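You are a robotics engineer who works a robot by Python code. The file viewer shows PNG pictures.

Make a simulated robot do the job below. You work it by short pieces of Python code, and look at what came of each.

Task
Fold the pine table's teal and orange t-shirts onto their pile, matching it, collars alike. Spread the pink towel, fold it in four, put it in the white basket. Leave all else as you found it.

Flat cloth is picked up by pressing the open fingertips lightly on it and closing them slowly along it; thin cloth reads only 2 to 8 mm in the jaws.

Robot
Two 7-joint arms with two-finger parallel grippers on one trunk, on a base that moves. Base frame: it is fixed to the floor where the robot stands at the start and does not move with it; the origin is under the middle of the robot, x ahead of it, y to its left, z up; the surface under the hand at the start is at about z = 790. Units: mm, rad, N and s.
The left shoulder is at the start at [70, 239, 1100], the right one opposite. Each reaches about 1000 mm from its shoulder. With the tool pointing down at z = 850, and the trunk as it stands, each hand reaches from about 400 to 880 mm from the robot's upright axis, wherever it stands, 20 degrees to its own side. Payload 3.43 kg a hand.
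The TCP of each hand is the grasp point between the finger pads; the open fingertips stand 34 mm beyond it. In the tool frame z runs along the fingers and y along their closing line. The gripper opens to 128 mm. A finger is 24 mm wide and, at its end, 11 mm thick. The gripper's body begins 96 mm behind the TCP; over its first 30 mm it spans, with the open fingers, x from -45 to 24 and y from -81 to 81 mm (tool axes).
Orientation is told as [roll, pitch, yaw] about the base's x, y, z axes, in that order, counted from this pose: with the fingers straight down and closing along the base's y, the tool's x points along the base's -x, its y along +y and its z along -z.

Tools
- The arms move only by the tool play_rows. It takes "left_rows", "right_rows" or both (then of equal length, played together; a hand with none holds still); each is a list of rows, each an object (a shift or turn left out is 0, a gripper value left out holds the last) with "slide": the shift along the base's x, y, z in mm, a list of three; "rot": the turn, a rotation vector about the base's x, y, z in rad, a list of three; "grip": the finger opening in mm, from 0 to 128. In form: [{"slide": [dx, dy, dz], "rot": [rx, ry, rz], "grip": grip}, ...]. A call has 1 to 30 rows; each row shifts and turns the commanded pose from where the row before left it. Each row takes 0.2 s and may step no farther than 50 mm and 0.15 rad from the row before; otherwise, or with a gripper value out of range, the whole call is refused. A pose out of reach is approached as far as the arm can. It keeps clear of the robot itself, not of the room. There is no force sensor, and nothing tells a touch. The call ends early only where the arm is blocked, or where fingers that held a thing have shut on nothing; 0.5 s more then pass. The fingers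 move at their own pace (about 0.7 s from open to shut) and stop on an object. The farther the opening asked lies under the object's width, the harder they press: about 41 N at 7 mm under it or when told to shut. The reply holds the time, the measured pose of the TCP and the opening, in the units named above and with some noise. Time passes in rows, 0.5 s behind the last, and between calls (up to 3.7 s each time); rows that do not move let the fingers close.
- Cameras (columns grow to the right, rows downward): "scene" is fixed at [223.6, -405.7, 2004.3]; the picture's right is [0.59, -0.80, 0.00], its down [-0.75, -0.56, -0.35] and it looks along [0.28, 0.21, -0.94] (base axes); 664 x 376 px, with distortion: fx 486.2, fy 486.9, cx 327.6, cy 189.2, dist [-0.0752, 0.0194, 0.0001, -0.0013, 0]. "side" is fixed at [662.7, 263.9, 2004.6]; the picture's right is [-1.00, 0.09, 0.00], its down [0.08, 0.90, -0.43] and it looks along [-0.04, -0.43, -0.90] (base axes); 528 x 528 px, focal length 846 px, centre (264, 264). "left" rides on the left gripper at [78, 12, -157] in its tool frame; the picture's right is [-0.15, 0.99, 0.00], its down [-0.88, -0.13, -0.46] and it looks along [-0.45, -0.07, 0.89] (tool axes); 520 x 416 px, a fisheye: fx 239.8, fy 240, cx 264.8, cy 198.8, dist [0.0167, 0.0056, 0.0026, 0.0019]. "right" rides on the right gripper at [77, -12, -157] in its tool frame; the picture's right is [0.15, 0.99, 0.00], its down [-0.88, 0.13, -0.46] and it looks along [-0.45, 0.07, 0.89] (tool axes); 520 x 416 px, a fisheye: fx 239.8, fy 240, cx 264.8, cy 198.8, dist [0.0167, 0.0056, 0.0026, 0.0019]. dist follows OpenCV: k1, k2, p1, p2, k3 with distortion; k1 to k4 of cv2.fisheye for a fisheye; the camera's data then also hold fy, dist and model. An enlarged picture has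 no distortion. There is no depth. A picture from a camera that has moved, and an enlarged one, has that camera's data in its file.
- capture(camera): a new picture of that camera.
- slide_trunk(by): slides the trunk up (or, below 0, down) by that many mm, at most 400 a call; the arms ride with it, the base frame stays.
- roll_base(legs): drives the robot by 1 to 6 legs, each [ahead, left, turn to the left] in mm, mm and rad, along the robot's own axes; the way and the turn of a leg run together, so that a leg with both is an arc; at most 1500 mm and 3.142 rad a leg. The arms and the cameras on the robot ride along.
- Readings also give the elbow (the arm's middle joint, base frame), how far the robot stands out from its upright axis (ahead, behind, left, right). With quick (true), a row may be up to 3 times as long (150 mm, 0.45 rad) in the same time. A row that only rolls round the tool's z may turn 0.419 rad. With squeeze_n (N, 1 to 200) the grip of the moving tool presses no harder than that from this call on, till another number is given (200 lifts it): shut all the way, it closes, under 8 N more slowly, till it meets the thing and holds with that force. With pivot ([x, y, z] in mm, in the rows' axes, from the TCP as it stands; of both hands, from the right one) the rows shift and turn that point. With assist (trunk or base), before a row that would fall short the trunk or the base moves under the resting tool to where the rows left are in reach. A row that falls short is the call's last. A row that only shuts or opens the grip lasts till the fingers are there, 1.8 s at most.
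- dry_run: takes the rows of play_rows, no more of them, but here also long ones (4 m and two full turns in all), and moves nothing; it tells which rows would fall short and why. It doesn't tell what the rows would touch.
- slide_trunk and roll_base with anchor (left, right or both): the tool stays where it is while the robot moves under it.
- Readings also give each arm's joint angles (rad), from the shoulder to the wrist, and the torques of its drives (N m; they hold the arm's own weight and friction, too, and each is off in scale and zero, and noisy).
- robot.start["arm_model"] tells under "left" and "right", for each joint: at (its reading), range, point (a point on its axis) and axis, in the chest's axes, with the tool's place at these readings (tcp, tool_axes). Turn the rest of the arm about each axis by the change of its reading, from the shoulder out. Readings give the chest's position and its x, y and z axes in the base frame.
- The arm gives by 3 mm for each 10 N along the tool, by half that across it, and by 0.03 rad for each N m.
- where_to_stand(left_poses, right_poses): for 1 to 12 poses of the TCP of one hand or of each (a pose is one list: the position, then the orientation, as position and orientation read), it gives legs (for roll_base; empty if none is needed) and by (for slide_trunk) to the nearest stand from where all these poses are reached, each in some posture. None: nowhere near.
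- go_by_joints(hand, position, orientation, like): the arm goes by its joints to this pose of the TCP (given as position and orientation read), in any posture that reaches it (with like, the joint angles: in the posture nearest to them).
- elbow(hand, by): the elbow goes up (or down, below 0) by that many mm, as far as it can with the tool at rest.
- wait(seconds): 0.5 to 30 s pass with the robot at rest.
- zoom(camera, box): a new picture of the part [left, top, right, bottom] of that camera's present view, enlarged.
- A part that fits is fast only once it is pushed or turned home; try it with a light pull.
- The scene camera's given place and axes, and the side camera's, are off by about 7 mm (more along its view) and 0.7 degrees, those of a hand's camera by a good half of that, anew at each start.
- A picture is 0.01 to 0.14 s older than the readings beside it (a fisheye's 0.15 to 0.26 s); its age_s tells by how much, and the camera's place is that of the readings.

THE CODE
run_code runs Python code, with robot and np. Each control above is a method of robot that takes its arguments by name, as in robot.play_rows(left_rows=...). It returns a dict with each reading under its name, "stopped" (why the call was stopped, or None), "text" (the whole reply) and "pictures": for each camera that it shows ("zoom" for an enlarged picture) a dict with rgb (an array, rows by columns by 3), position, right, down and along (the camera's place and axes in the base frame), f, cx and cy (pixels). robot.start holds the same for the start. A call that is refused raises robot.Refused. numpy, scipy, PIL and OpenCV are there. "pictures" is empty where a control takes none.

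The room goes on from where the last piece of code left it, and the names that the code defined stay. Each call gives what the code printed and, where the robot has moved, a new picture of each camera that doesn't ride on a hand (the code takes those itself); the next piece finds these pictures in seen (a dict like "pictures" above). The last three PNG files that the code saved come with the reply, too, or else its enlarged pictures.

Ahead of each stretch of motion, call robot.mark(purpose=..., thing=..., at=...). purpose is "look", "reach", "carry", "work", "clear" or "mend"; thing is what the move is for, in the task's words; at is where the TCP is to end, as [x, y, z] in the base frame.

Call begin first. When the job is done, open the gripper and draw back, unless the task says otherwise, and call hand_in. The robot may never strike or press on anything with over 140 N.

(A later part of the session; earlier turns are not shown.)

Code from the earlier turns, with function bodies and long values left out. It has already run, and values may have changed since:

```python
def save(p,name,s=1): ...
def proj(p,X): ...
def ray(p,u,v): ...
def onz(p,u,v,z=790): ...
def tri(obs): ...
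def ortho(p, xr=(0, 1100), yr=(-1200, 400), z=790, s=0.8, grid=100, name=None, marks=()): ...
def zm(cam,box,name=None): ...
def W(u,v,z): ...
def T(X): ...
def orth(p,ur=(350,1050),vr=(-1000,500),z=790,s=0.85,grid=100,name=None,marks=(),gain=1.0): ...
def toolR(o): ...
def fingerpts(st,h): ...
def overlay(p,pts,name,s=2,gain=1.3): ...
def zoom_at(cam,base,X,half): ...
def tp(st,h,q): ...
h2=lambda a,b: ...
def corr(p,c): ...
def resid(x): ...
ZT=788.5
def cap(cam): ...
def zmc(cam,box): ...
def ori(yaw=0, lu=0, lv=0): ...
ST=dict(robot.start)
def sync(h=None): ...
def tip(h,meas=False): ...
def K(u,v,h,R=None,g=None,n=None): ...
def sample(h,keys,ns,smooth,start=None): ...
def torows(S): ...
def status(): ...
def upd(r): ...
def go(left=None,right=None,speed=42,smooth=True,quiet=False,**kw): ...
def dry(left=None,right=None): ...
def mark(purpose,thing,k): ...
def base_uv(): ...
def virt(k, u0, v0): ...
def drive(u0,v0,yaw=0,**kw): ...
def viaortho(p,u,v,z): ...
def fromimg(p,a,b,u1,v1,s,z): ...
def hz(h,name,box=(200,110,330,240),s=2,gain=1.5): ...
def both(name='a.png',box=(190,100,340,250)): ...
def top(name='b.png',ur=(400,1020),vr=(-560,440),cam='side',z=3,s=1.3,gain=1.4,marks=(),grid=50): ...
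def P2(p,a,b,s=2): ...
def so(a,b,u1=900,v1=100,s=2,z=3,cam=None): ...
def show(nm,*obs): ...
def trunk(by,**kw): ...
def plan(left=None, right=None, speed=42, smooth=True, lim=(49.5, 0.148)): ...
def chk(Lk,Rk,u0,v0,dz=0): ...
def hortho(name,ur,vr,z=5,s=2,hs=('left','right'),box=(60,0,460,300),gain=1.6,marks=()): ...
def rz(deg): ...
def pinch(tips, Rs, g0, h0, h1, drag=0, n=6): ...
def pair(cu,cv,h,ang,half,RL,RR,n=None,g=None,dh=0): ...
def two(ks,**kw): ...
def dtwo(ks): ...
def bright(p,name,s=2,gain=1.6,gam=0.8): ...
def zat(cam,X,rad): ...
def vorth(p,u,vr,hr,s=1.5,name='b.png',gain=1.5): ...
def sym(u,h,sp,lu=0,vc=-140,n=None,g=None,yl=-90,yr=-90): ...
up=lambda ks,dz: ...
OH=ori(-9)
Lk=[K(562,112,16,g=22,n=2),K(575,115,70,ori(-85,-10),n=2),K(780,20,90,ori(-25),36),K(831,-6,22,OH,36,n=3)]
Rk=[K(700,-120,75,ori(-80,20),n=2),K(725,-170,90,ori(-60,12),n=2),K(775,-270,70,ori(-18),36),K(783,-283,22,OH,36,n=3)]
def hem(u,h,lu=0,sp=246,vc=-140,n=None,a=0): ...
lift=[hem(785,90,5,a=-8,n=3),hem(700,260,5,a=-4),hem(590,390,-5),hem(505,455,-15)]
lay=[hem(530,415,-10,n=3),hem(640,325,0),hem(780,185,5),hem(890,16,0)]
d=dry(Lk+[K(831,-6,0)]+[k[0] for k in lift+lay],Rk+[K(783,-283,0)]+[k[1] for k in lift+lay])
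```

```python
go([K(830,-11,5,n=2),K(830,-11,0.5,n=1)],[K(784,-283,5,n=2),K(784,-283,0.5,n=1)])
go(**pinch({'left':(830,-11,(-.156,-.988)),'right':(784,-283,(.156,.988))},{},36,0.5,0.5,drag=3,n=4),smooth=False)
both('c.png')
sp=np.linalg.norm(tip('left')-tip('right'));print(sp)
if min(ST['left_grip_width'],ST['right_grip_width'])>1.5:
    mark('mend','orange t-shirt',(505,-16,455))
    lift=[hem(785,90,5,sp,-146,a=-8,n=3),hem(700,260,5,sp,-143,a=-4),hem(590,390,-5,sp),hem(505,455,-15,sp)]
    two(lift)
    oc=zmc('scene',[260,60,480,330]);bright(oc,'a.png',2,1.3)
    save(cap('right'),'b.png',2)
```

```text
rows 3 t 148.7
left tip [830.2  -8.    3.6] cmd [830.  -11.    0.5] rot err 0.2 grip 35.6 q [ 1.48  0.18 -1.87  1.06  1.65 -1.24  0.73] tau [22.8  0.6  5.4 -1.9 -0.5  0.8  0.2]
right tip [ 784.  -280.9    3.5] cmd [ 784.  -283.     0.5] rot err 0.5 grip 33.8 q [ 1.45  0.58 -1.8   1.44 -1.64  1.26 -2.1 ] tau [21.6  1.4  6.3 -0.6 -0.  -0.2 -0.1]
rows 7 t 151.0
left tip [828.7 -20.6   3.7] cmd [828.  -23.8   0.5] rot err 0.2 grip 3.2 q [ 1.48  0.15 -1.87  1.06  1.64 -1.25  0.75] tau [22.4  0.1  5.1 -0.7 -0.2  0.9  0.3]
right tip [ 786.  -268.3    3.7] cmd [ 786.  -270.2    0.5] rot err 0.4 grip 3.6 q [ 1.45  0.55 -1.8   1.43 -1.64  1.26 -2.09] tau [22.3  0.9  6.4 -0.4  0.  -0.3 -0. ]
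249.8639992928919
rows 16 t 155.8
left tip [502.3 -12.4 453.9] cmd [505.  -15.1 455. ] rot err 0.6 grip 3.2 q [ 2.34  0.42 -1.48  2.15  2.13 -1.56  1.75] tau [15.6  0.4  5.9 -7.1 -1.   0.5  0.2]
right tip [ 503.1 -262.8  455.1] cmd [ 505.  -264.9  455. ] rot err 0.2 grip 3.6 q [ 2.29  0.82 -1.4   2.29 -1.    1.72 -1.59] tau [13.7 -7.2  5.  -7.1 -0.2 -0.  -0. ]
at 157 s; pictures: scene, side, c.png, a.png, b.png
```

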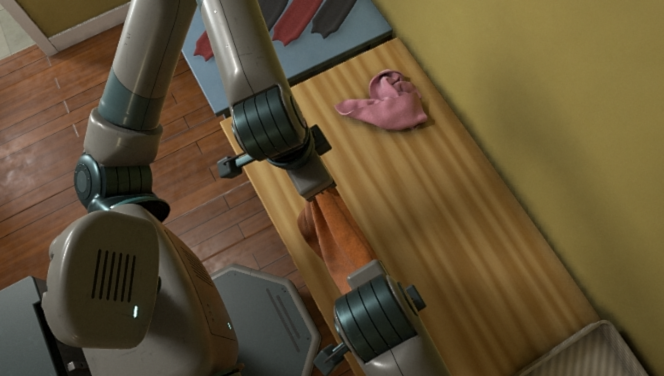

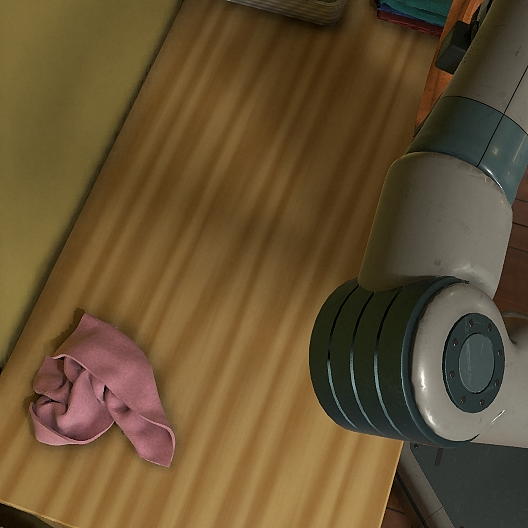

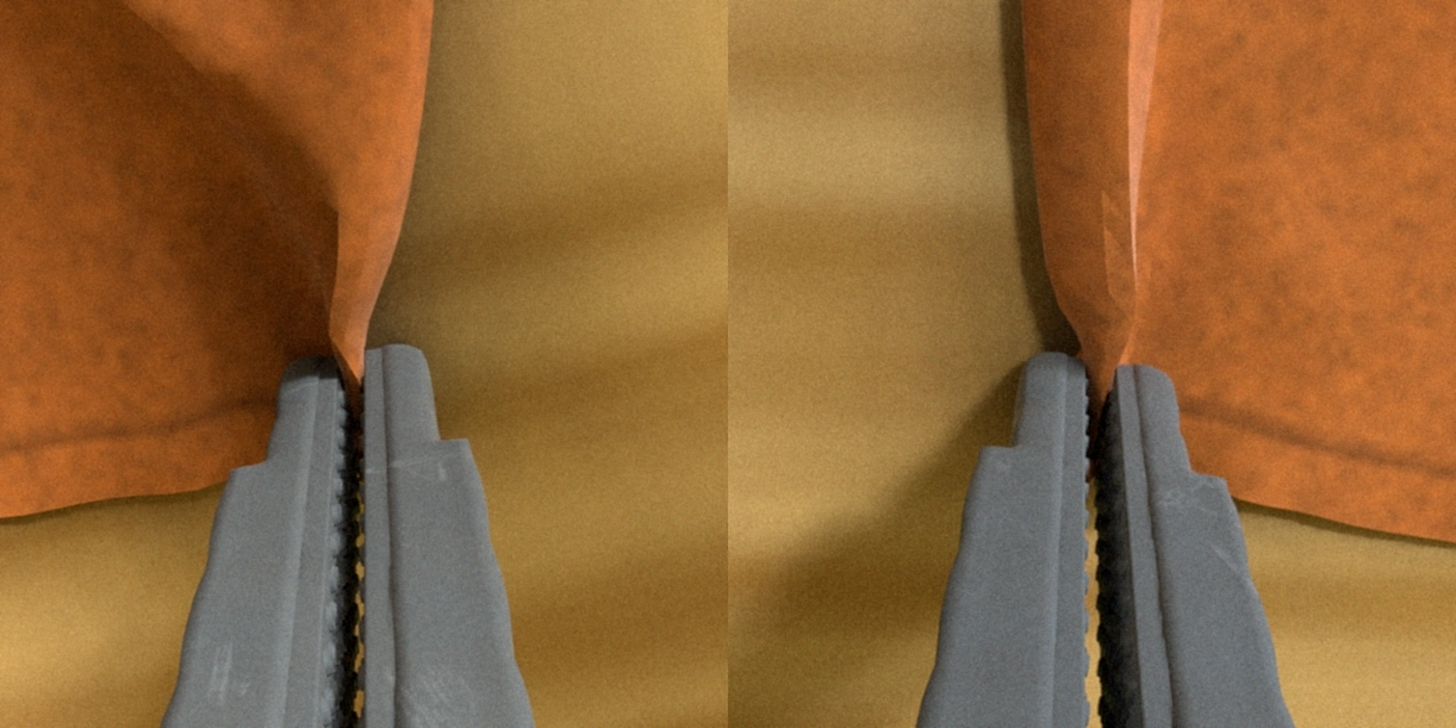

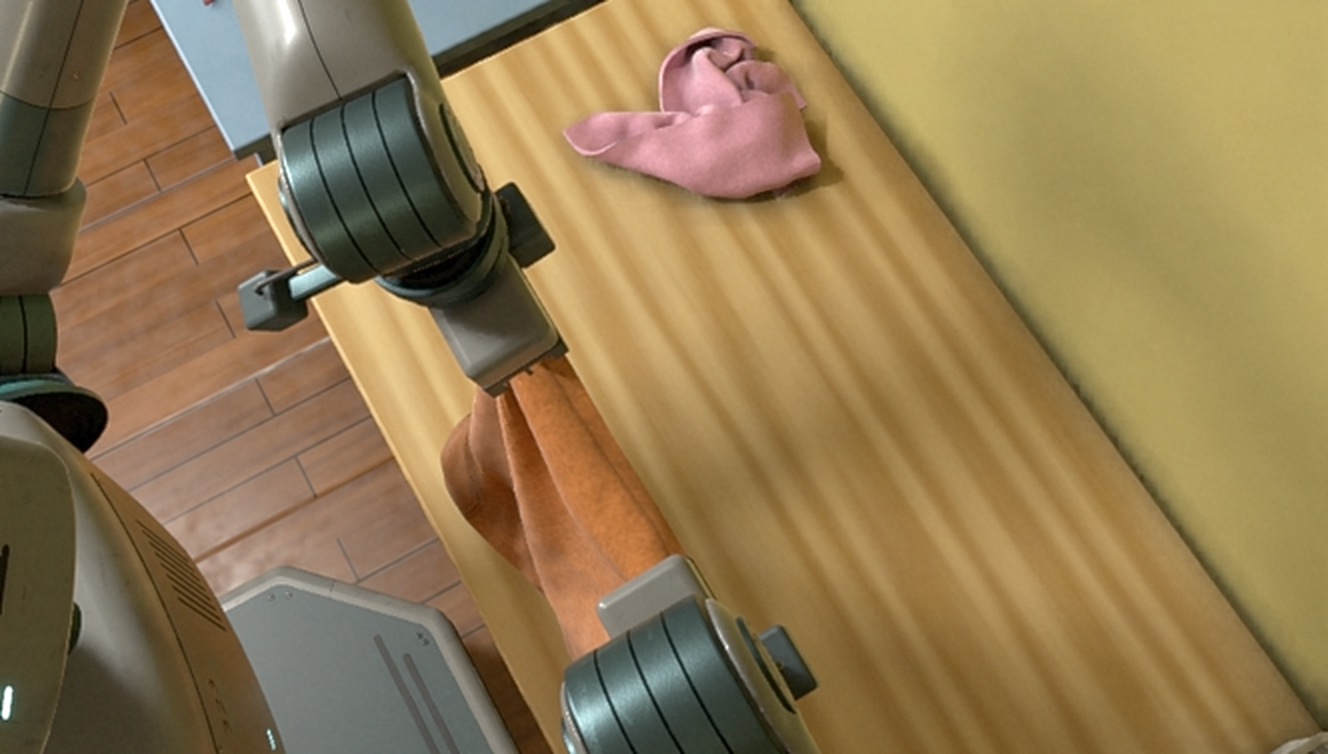

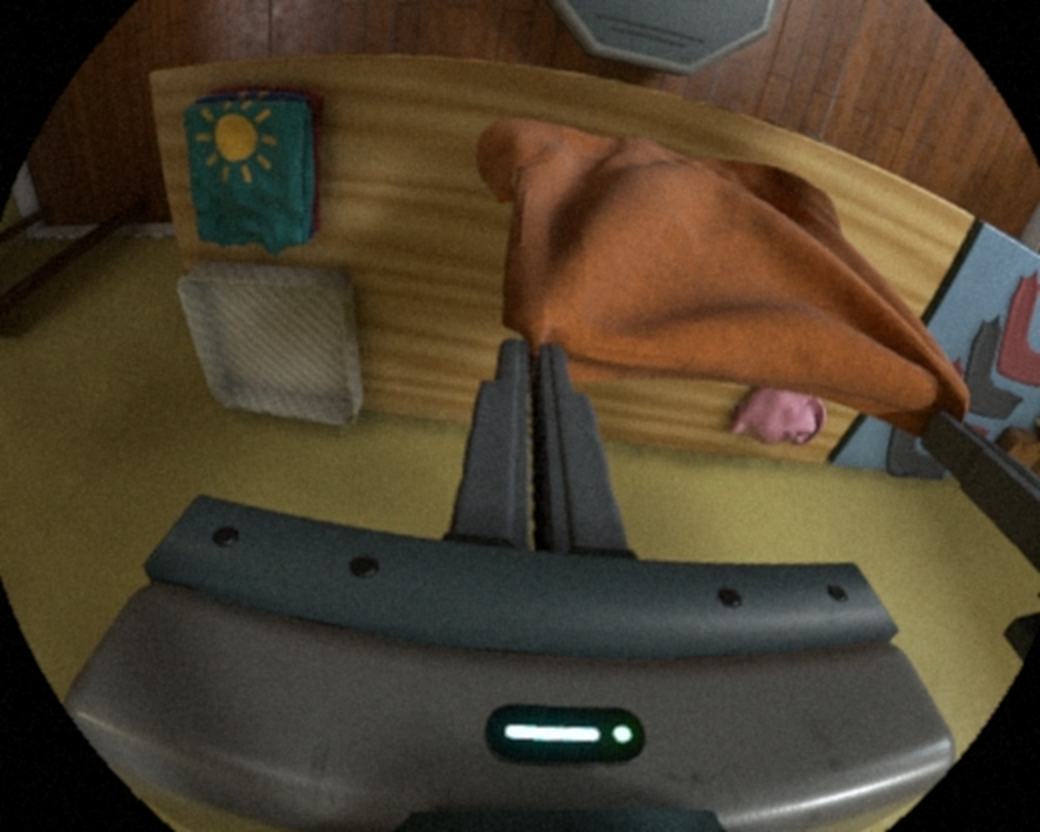

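```python
pr,_=hz('right','a.png',(220,20,440,170),gain=1.7)
pl,_=hz('left','b.png',(80,20,330,200),gain=1.7)
vorth(oc,480,(-400,150),(0,480),name='c.png')
```

```text
at 158 s; pictures: a.png, b.png, c.png
```

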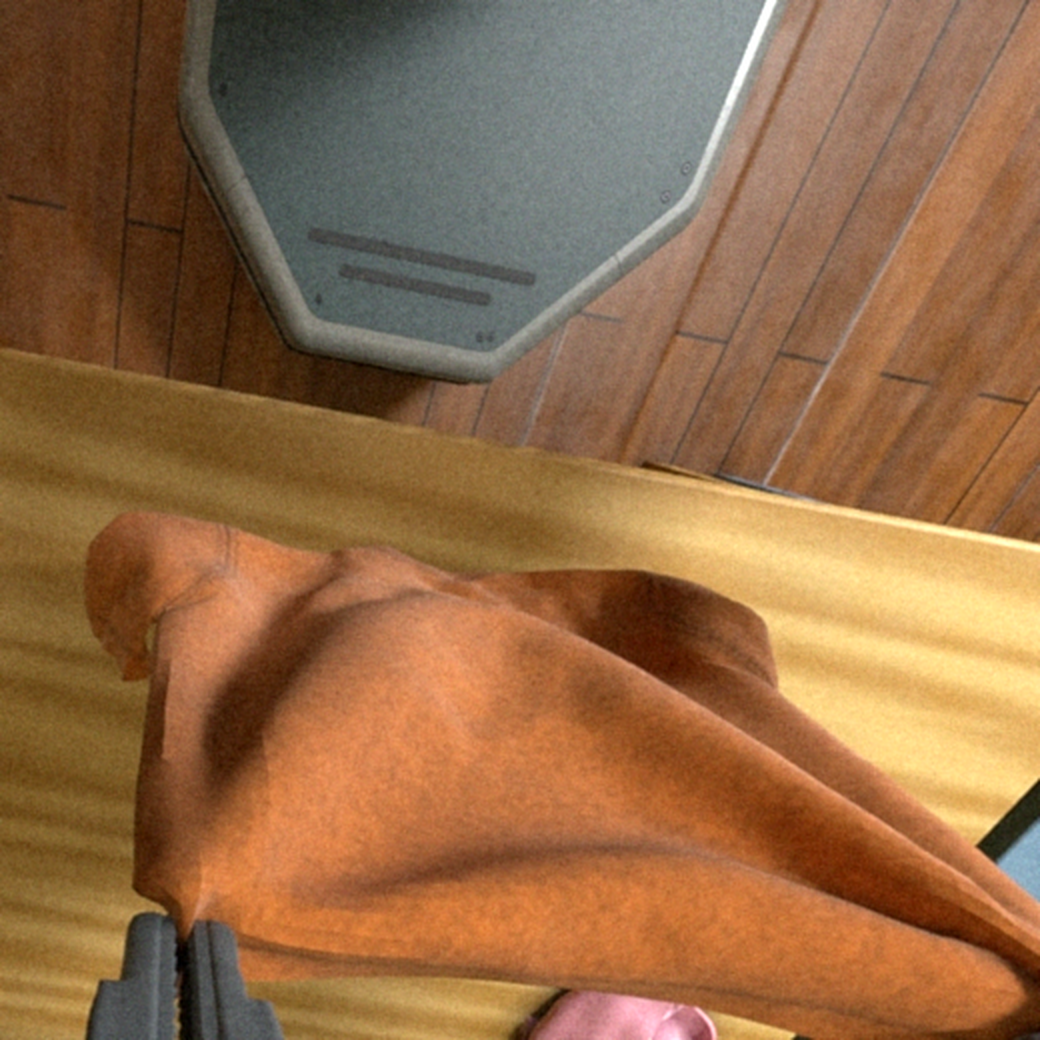

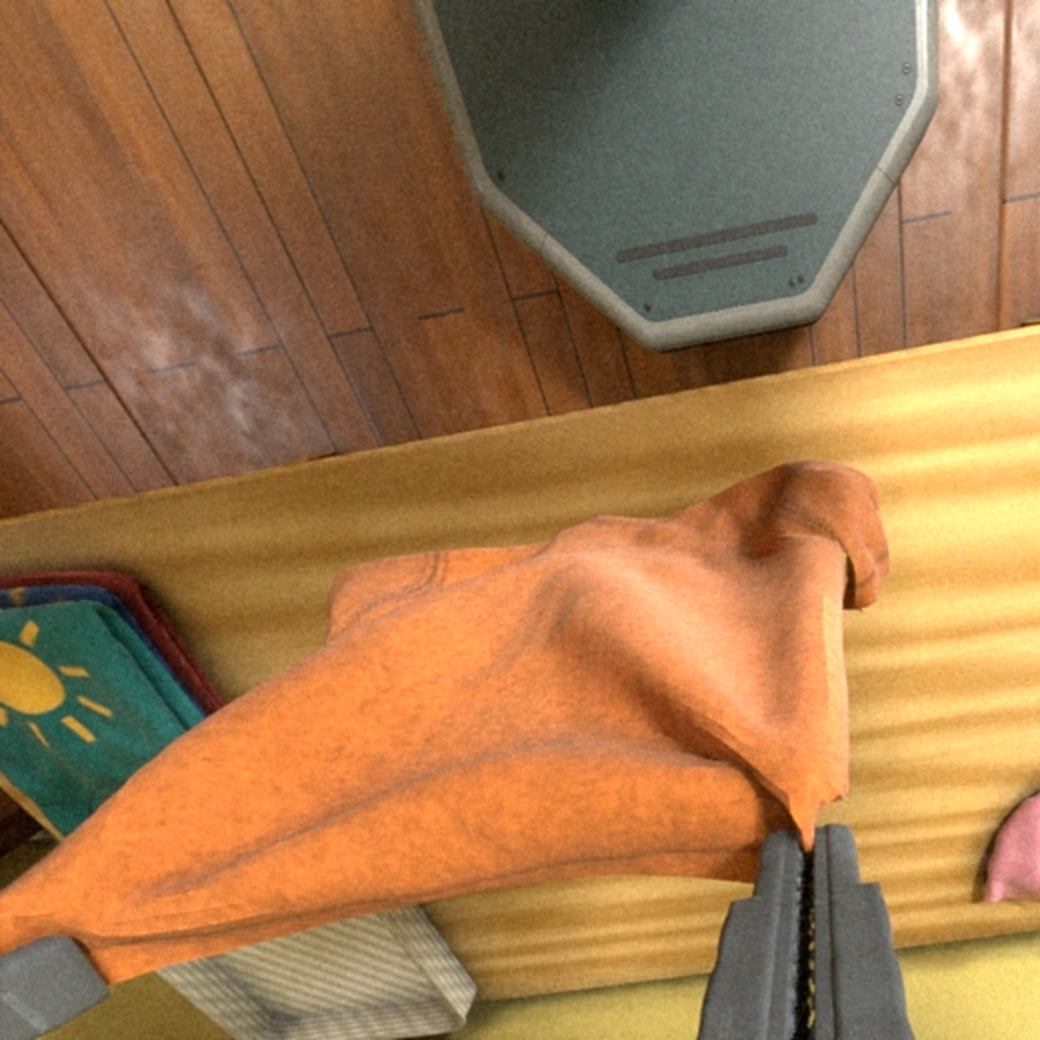

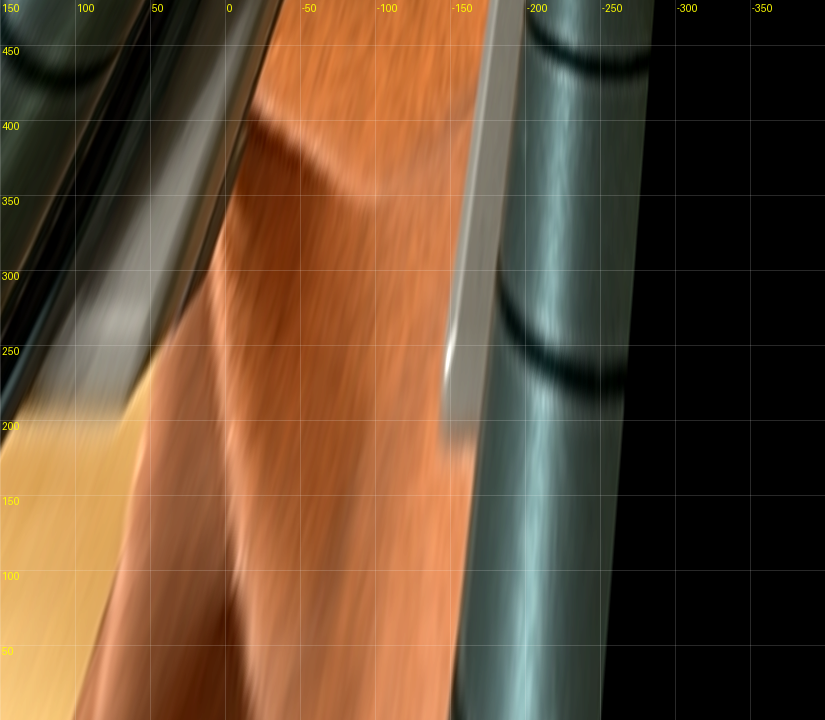

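```python
sp=255
for ln,hh,uu in ((30,235,345),(35,250,345),(25,250,350),(40,260,340)):
    lay=[hem(410,455,5,sp),hem(uu,390,ln-8,sp),hem(uu,hh,ln,sp),hem(450,hh-5,22,sp),hem(620,200,12,sp),hem(800,110,3,sp),hem(890,16,0,sp)]
    print(ln,hh,uu);dtwo(lay)
```

```text
30 235 345
right hand would fall short: row 3 (row 3: joint 4 at its end (1 is at the shoulder); short by 77.0 mm and 0.07 rad; another posture of the arm reaches the last pose; with assist the robot looks for a place from which the rows are in reach)
35 250 345
every row is in reach
25 250 350
right hand would fall short: row 3 (row 3: joint 4 at its end (1 is at the shoulder); short by 94.0 mm and 0.087 rad; another posture of the arm reaches the last pose; with assist the robot looks for a place from which the rows are in reach)
40 260 340
every row is in reach
at 158 s; pictures: scene, side
```

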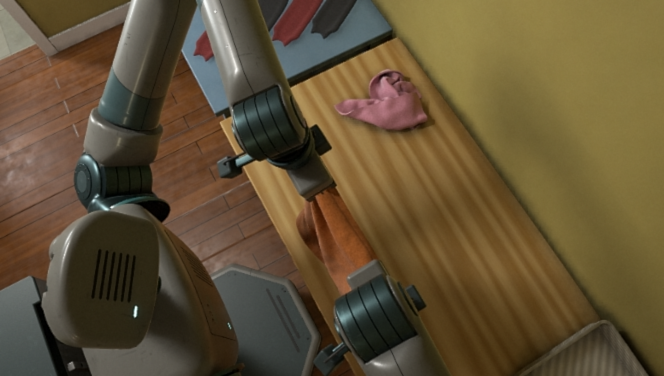

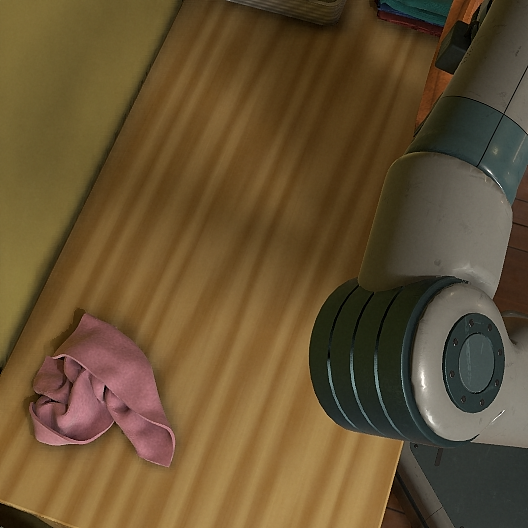

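```python
lay=[hem(410,455,5,sp),hem(345,400,28,sp,n=3),hem(348,290,37,sp,n=4),hem(450,275,24,sp,n=4),hem(620,225,12,sp,n=5),hem(800,115,3,sp,n=6),hem(888,14,0,sp,n=4)]
d=dtwo(lay)
if d['text'].startswith('every'):
    mark('work','orange t-shirt',(888,-12,14))
    two(lay)
    top('a.png',vr=(-480,200),ur=(400,950),s=1.8,cam='scene');top('b.png',vr=(-480,200),ur=(400,950),s=1.8);
    save(cap('right'),'c.png',2)
```

```text
every row is in reach
rows 29 t 165.2
left tip [886.7  -9.5  12.9] cmd [888.  -12.5  14. ] rot err 0.6 grip 3.2 q [ 1.46  0.02 -1.87  0.66  1.74 -1.3   0.63] tau [30.8  0.6  5.1 -2.8 -0.5  0.7  0.2]
right tip [ 887.9 -265.1   13.9] cmd [ 888.  -267.5   14. ] rot err 0.0 grip 3.6 q [ 1.44  0.33 -1.76  0.89 -1.53  1.31 -2.58] tau [28.3  0.2  6.2 -1.8 -0.1 -0.1 -0.1]
at 165 s; pictures: scene, side, a.png, b.png, c.png
```

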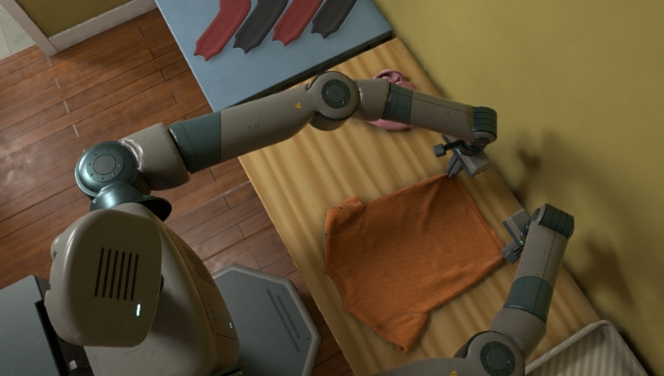

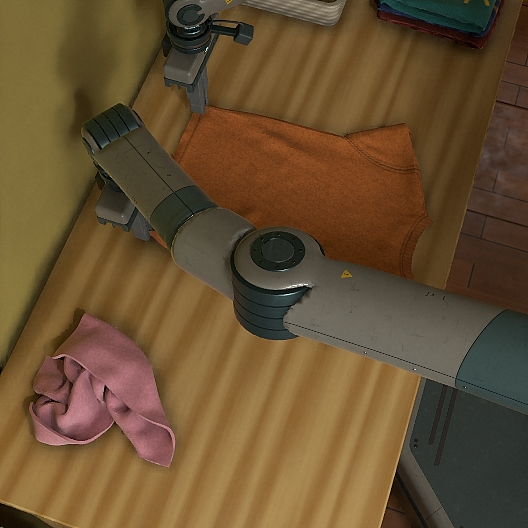

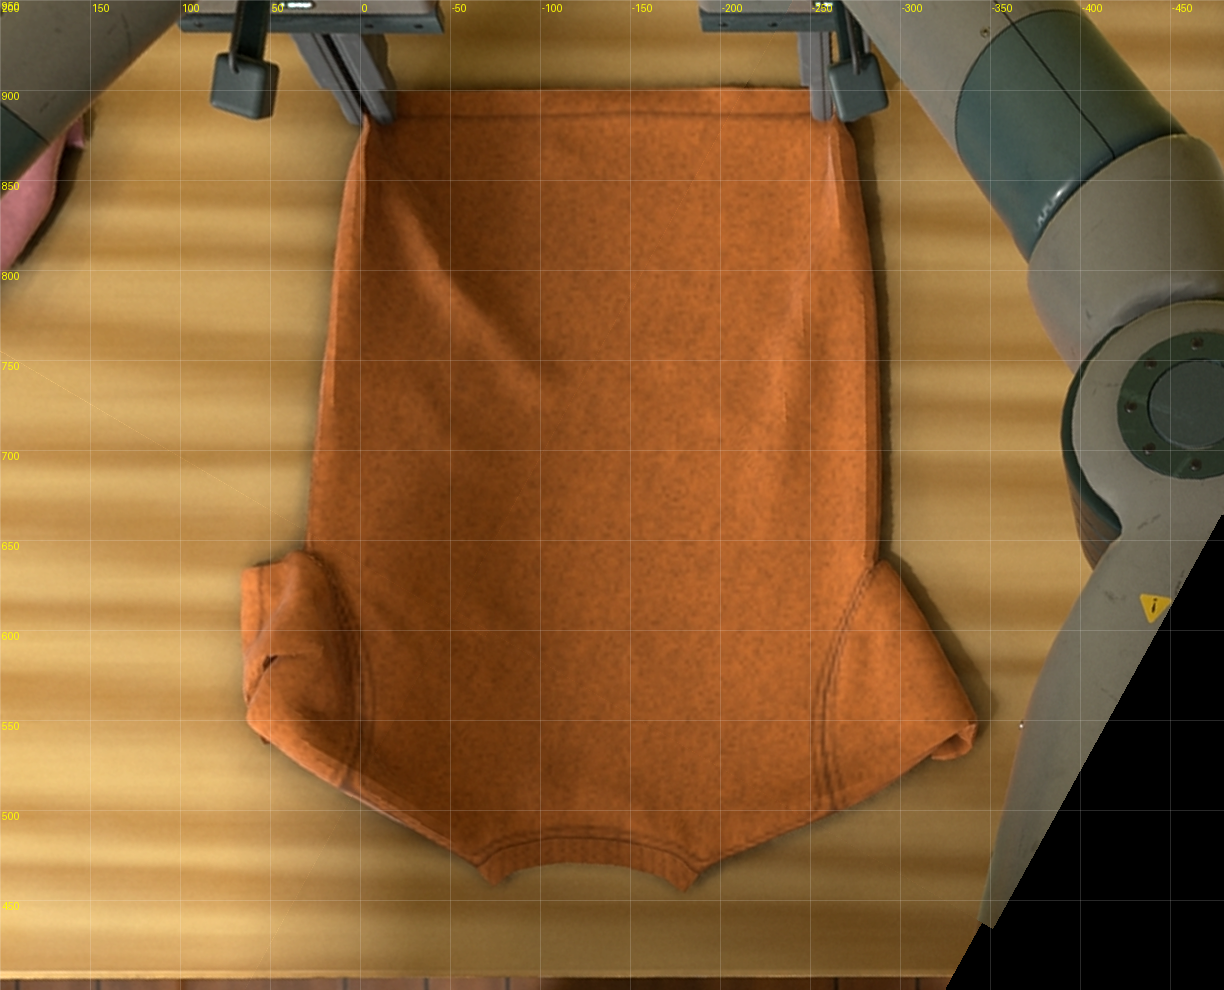

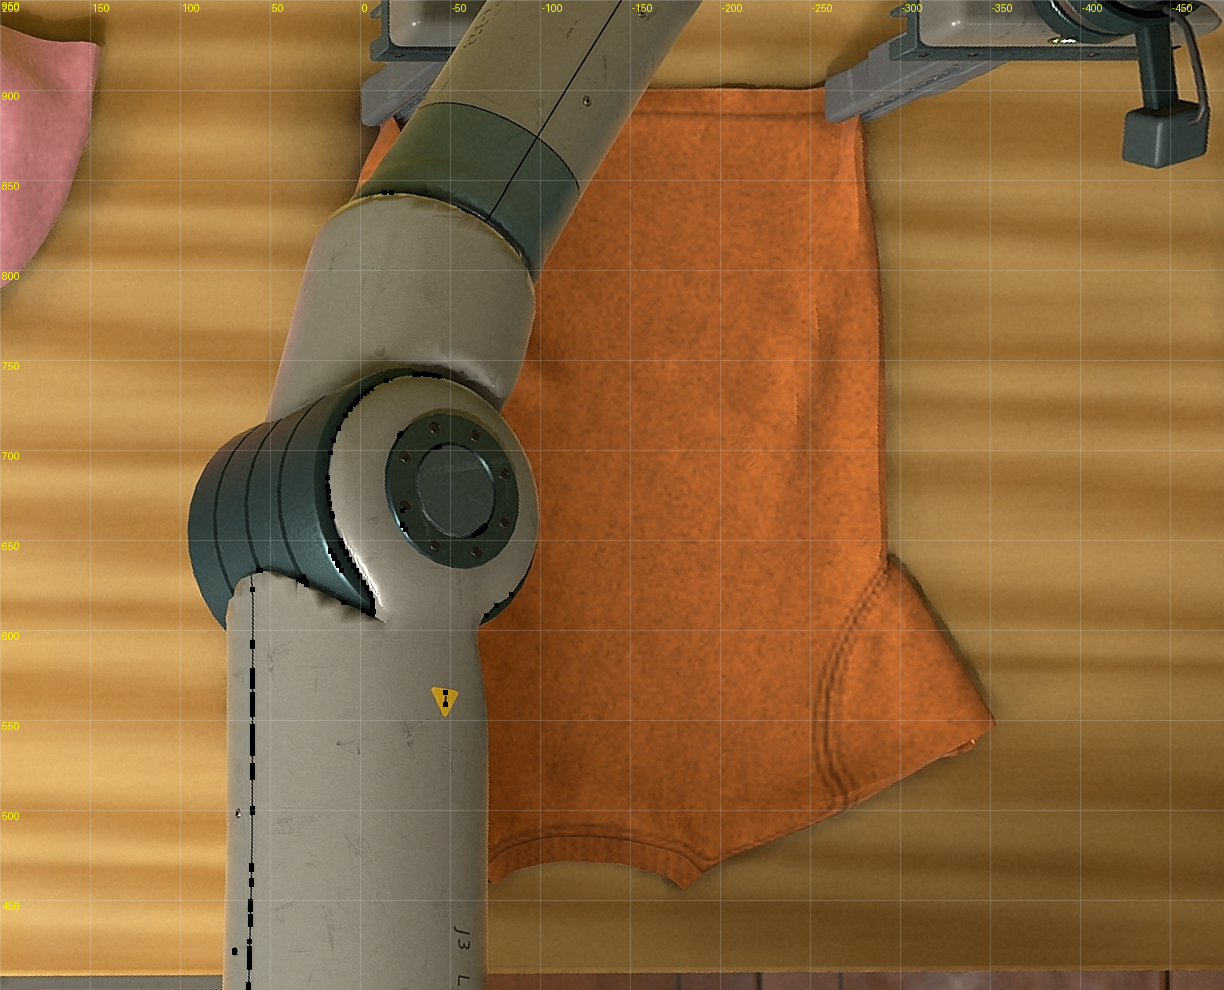

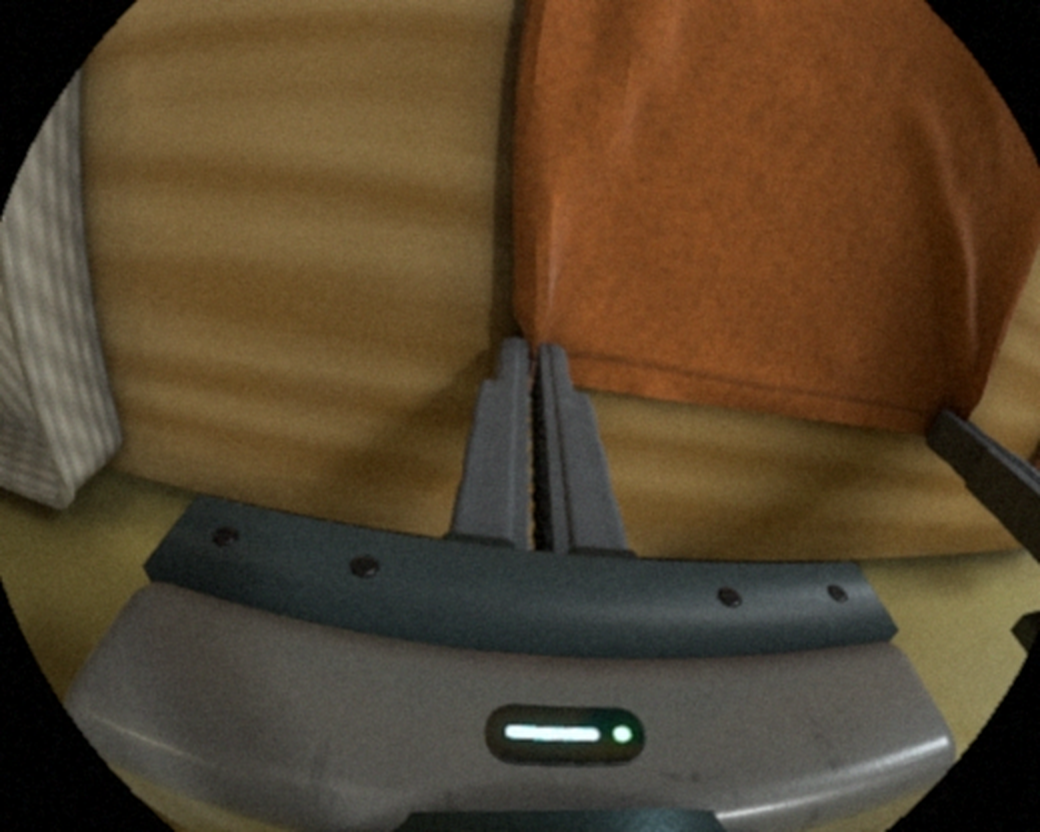

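```python
oa=zat('scene',W(570,30,ZT),90);bright(oa,'a.png',1.6,1.3)
ob=zat('side',W(570,-310,ZT),90);bright(ob,'b.png',1.6,1.3)
for u0,v0 in ((125,-135),(135,-150)):
    print(u0,v0)
    Lk=[K(888,-12,10,ori(0)),K(888,-12,10),K(888,-12,10),K(888,-45,44,ori(0,-12,-22)),K(888,-84,24,ori(0,-20,-42)),K(888,-120,20,ori(0,-8,0)),K(700,-200,100,ori(0)),K(555,-325,0),K(555,-220,90,ori(0,0,22)),K(555,-130,28,ori(0,0,45))]
    Rk=[K(880,-280,60,ori(0)),K(650,-100,100),K(572,50,0),K(572,-35,75,ori(0,0,-22)),K(572,-111,28,ori(0,0,-45)),K(572,-150,25,ori(0)),K(750,-380,100),K(886,-280,0),K(886,-228,44,ori(0,-12,22)),K(886,-190,24,ori(0,-20,42))]
    chk(Lk,Rk,u0,v0)
```

```text
125 -135
every row is in reach
135 -150
every row is in reach
at 165 s; pictures: scene, side, a.png, b.png
```

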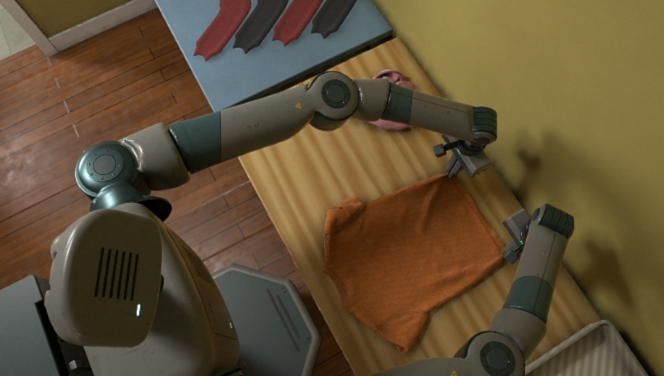

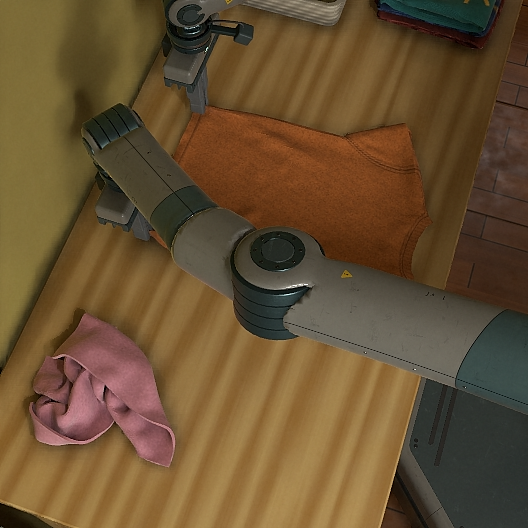

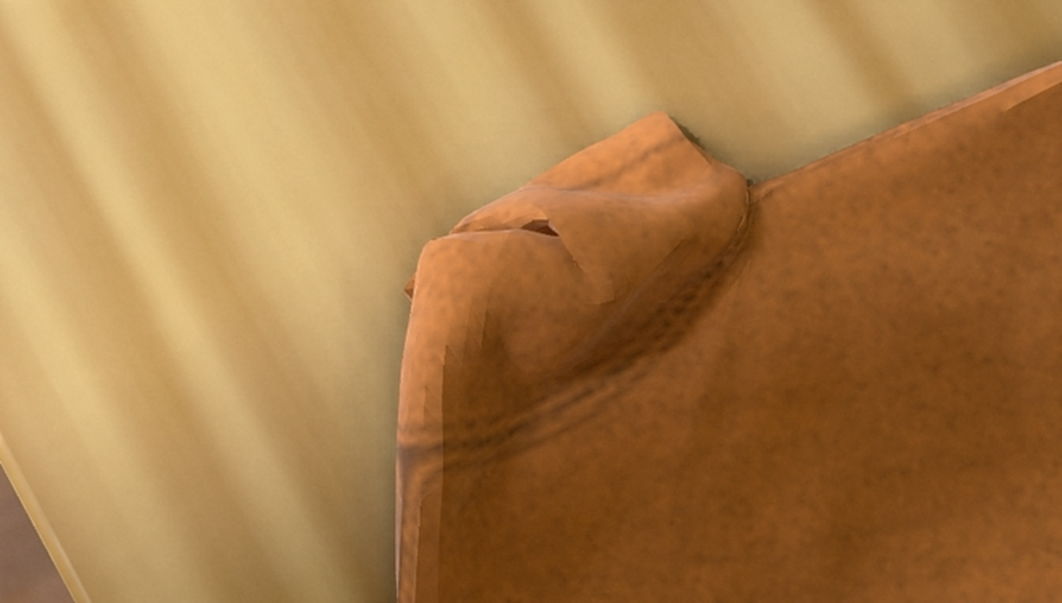

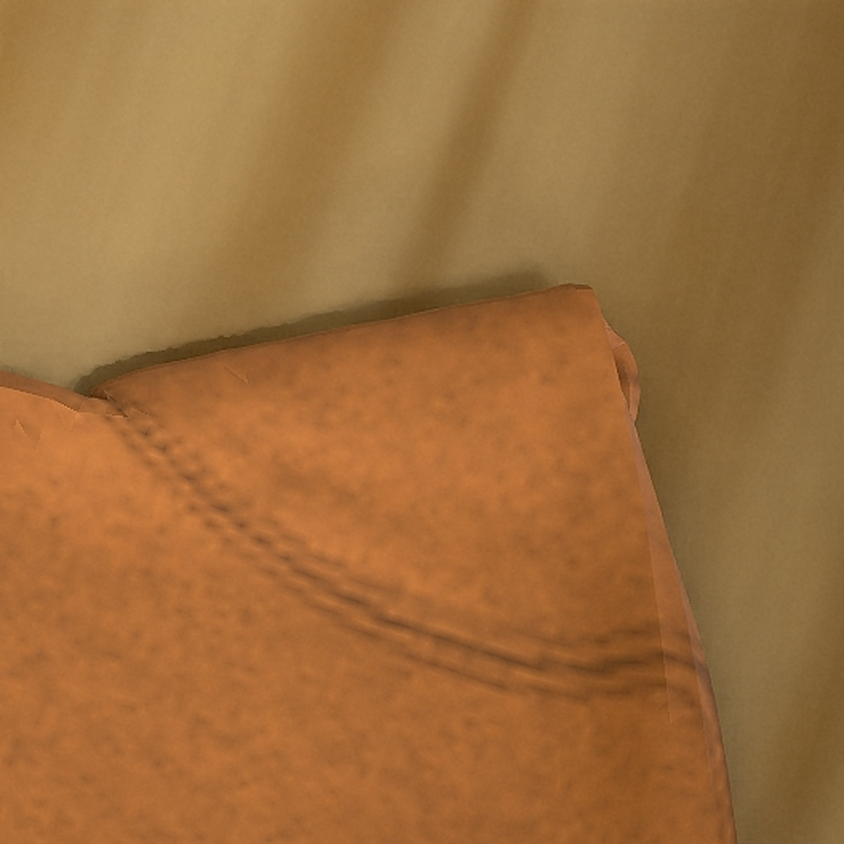

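```python
mark('reach','orange t-shirt',(590,50,0))
drive(127,-140,anchor='both')
l=tip('left');r_=tip('right')
Lk=[K(l[0],l[1],11,n=3),K(l[0],l[1],11),K(l[0],l[1],11),K(l[0],l[1],11)]
Rk=[K(r_[0],r_[1]-14,15,ori(0),34,n=3),K(860,-275,75,n=2),K(620,10,90),K(590,50,42,n=3)]
go(Lk,Rk)
pr,_=hz('right','a.png',(170,80,360,270))
top('b.png',vr=(-480,200),ur=(400,950),s=1.8,cam='scene');
```

```text
leg [ 20.413 -77.402  -0.002] stopped None base (array([ 126.863, -141.972]), np.float64(-0.05070629305998414))
left tip [885.9 -10.1  13. ] cmd [885.9 -10.1  13. ] rot err 0.0 grip 3.2 q [ 1.49  0.25 -1.89  0.97  1.7  -1.25  0.7 ] tau [29.6  0.6  6.5 -2.5 -0.5  0.7  0.3]
right tip [ 887.4 -266.2   13.9] cmd [ 887.4 -266.2   13.9] rot err 0.0 grip 3.6 q [ 1.44  0.25 -1.76  0.97 -1.55  1.31 -2.42] tau [28.1 -0.3  6.5 -1.6  0.   0.  -0.1]
rows 18 t 173.1
left tip [886.7 -10.4  10.7] cmd [885.9 -10.1  11. ] rot err 0.0 grip 3.2 q [ 1.48  0.24 -1.89  0.95  1.7  -1.25  0.69] tau [29.4  0.5  7.  -2.8 -0.6  0.7  0.3]
right tip [589.4  49.6  41.8] cmd [590.  50.  42.] rot err 0.3 grip 33.8 q [ 1.48 -0.16 -1.8   1.57 -1.67  1.36 -1.38] tau [22.  -1.5  8.6 -0.4  0.1  0.  -0.1]
at 173 s; pictures: scene, side, a.png, b.png
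```

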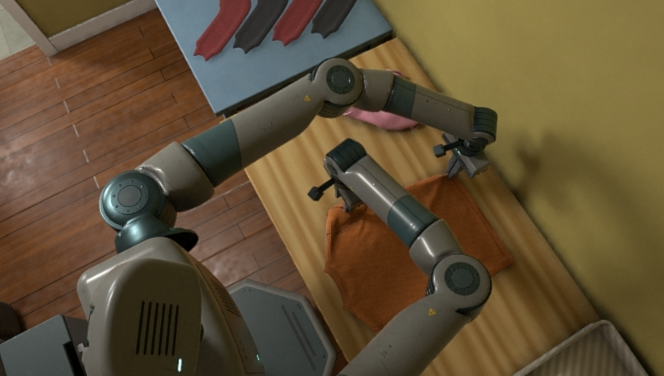

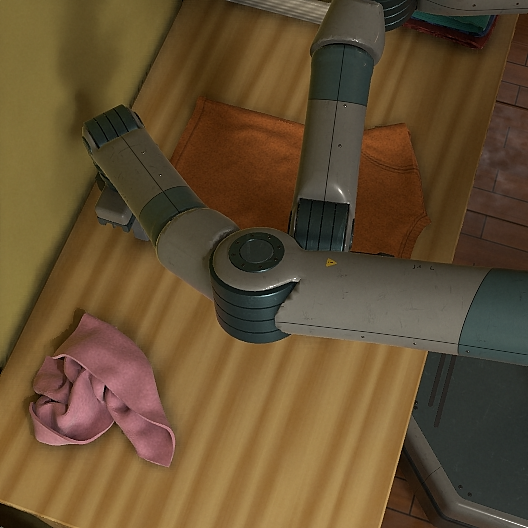

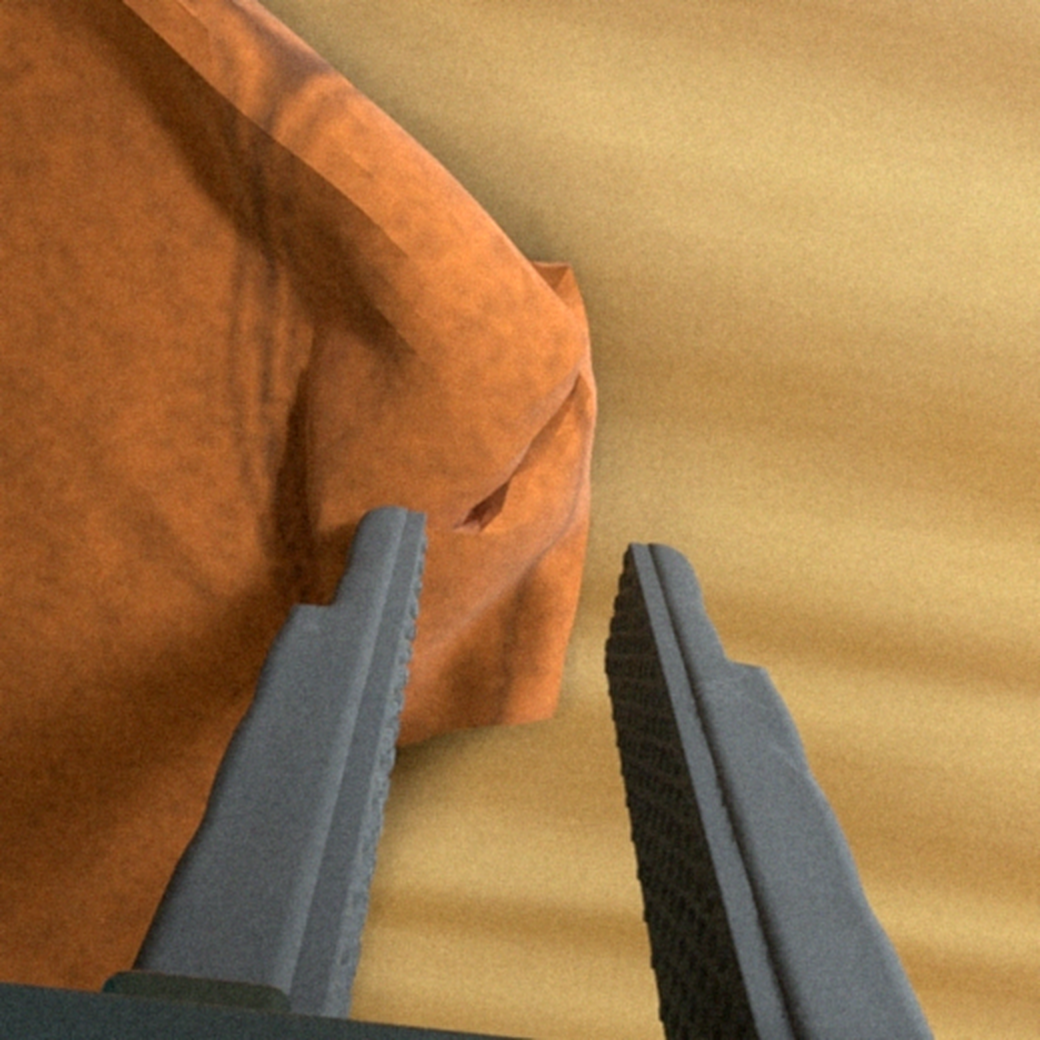

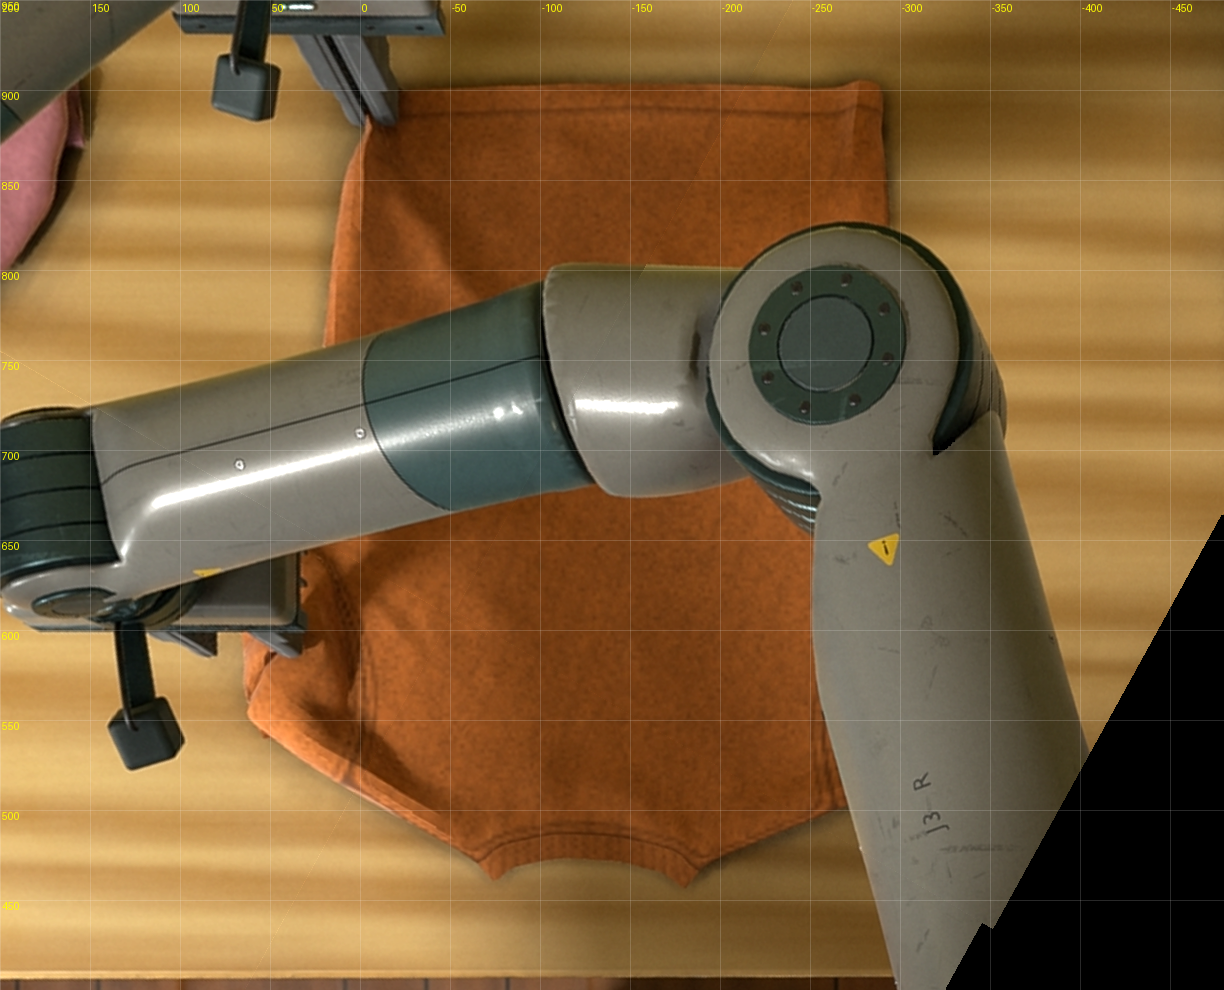

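```python
mark('reach','orange t-shirt',(592,56,1))
go(None,[K(592,55,8,g=26,n=2),K(592,55,1.5,n=1),K(592,56,1,g=13,n=3),K(592,56,1,g=0,n=2)],smooth=False)
hz('right','a.png',(170,80,360,270),1.6)
mark('work','orange t-shirt',(592,82,35))
go(None,[K(594,80,32,n=3)])
hz('right','b.png',(130,40,400,310),1.6)
top('c.png',vr=(-200,200),ur=(400,950),s=1.8,cam='scene');
```

```text
rows 9 t 180.7
left tip [886.4 -10.8  11.1] cmd [885.9 -10.1  11. ] rot err 0.0 grip 3.2 q [ 1.48  0.24 -1.89  0.94  1.7  -1.25  0.69] tau [30.1  0.8  6.9 -2.2 -0.6  0.7  0.3]
right tip [591.8  55.    5.1] cmd [592.  56.   1.] rot err 0.3 grip 6.5 q [ 1.42 -0.19 -1.84  1.5  -1.71  1.32 -1.41] tau [18.1 -2.2  5.4 -0.6 -0.2 -0.6 -0. ]
rows 3 t 182.1
left tip [886.7 -10.5  10.9] cmd [885.9 -10.1  11. ] rot err 0.0 grip 3.2 q [ 1.48  0.24 -1.89  0.95  1.7  -1.25  0.7 ] tau [29.1  0.9  6.8 -2.4 -0.6  0.8  0.3]
right tip [593.4  79.2  31.6] cmd [594.  80.  32.] rot err 0.2 grip 2.9 q [ 1.45 -0.23 -1.8   1.46 -1.67  1.35 -1.42] tau [21.9 -1.7  8.5 -0.4  0.  -0.2 -0.1]
at 182 s; pictures: scene, side, a.png, b.png, c.png
```

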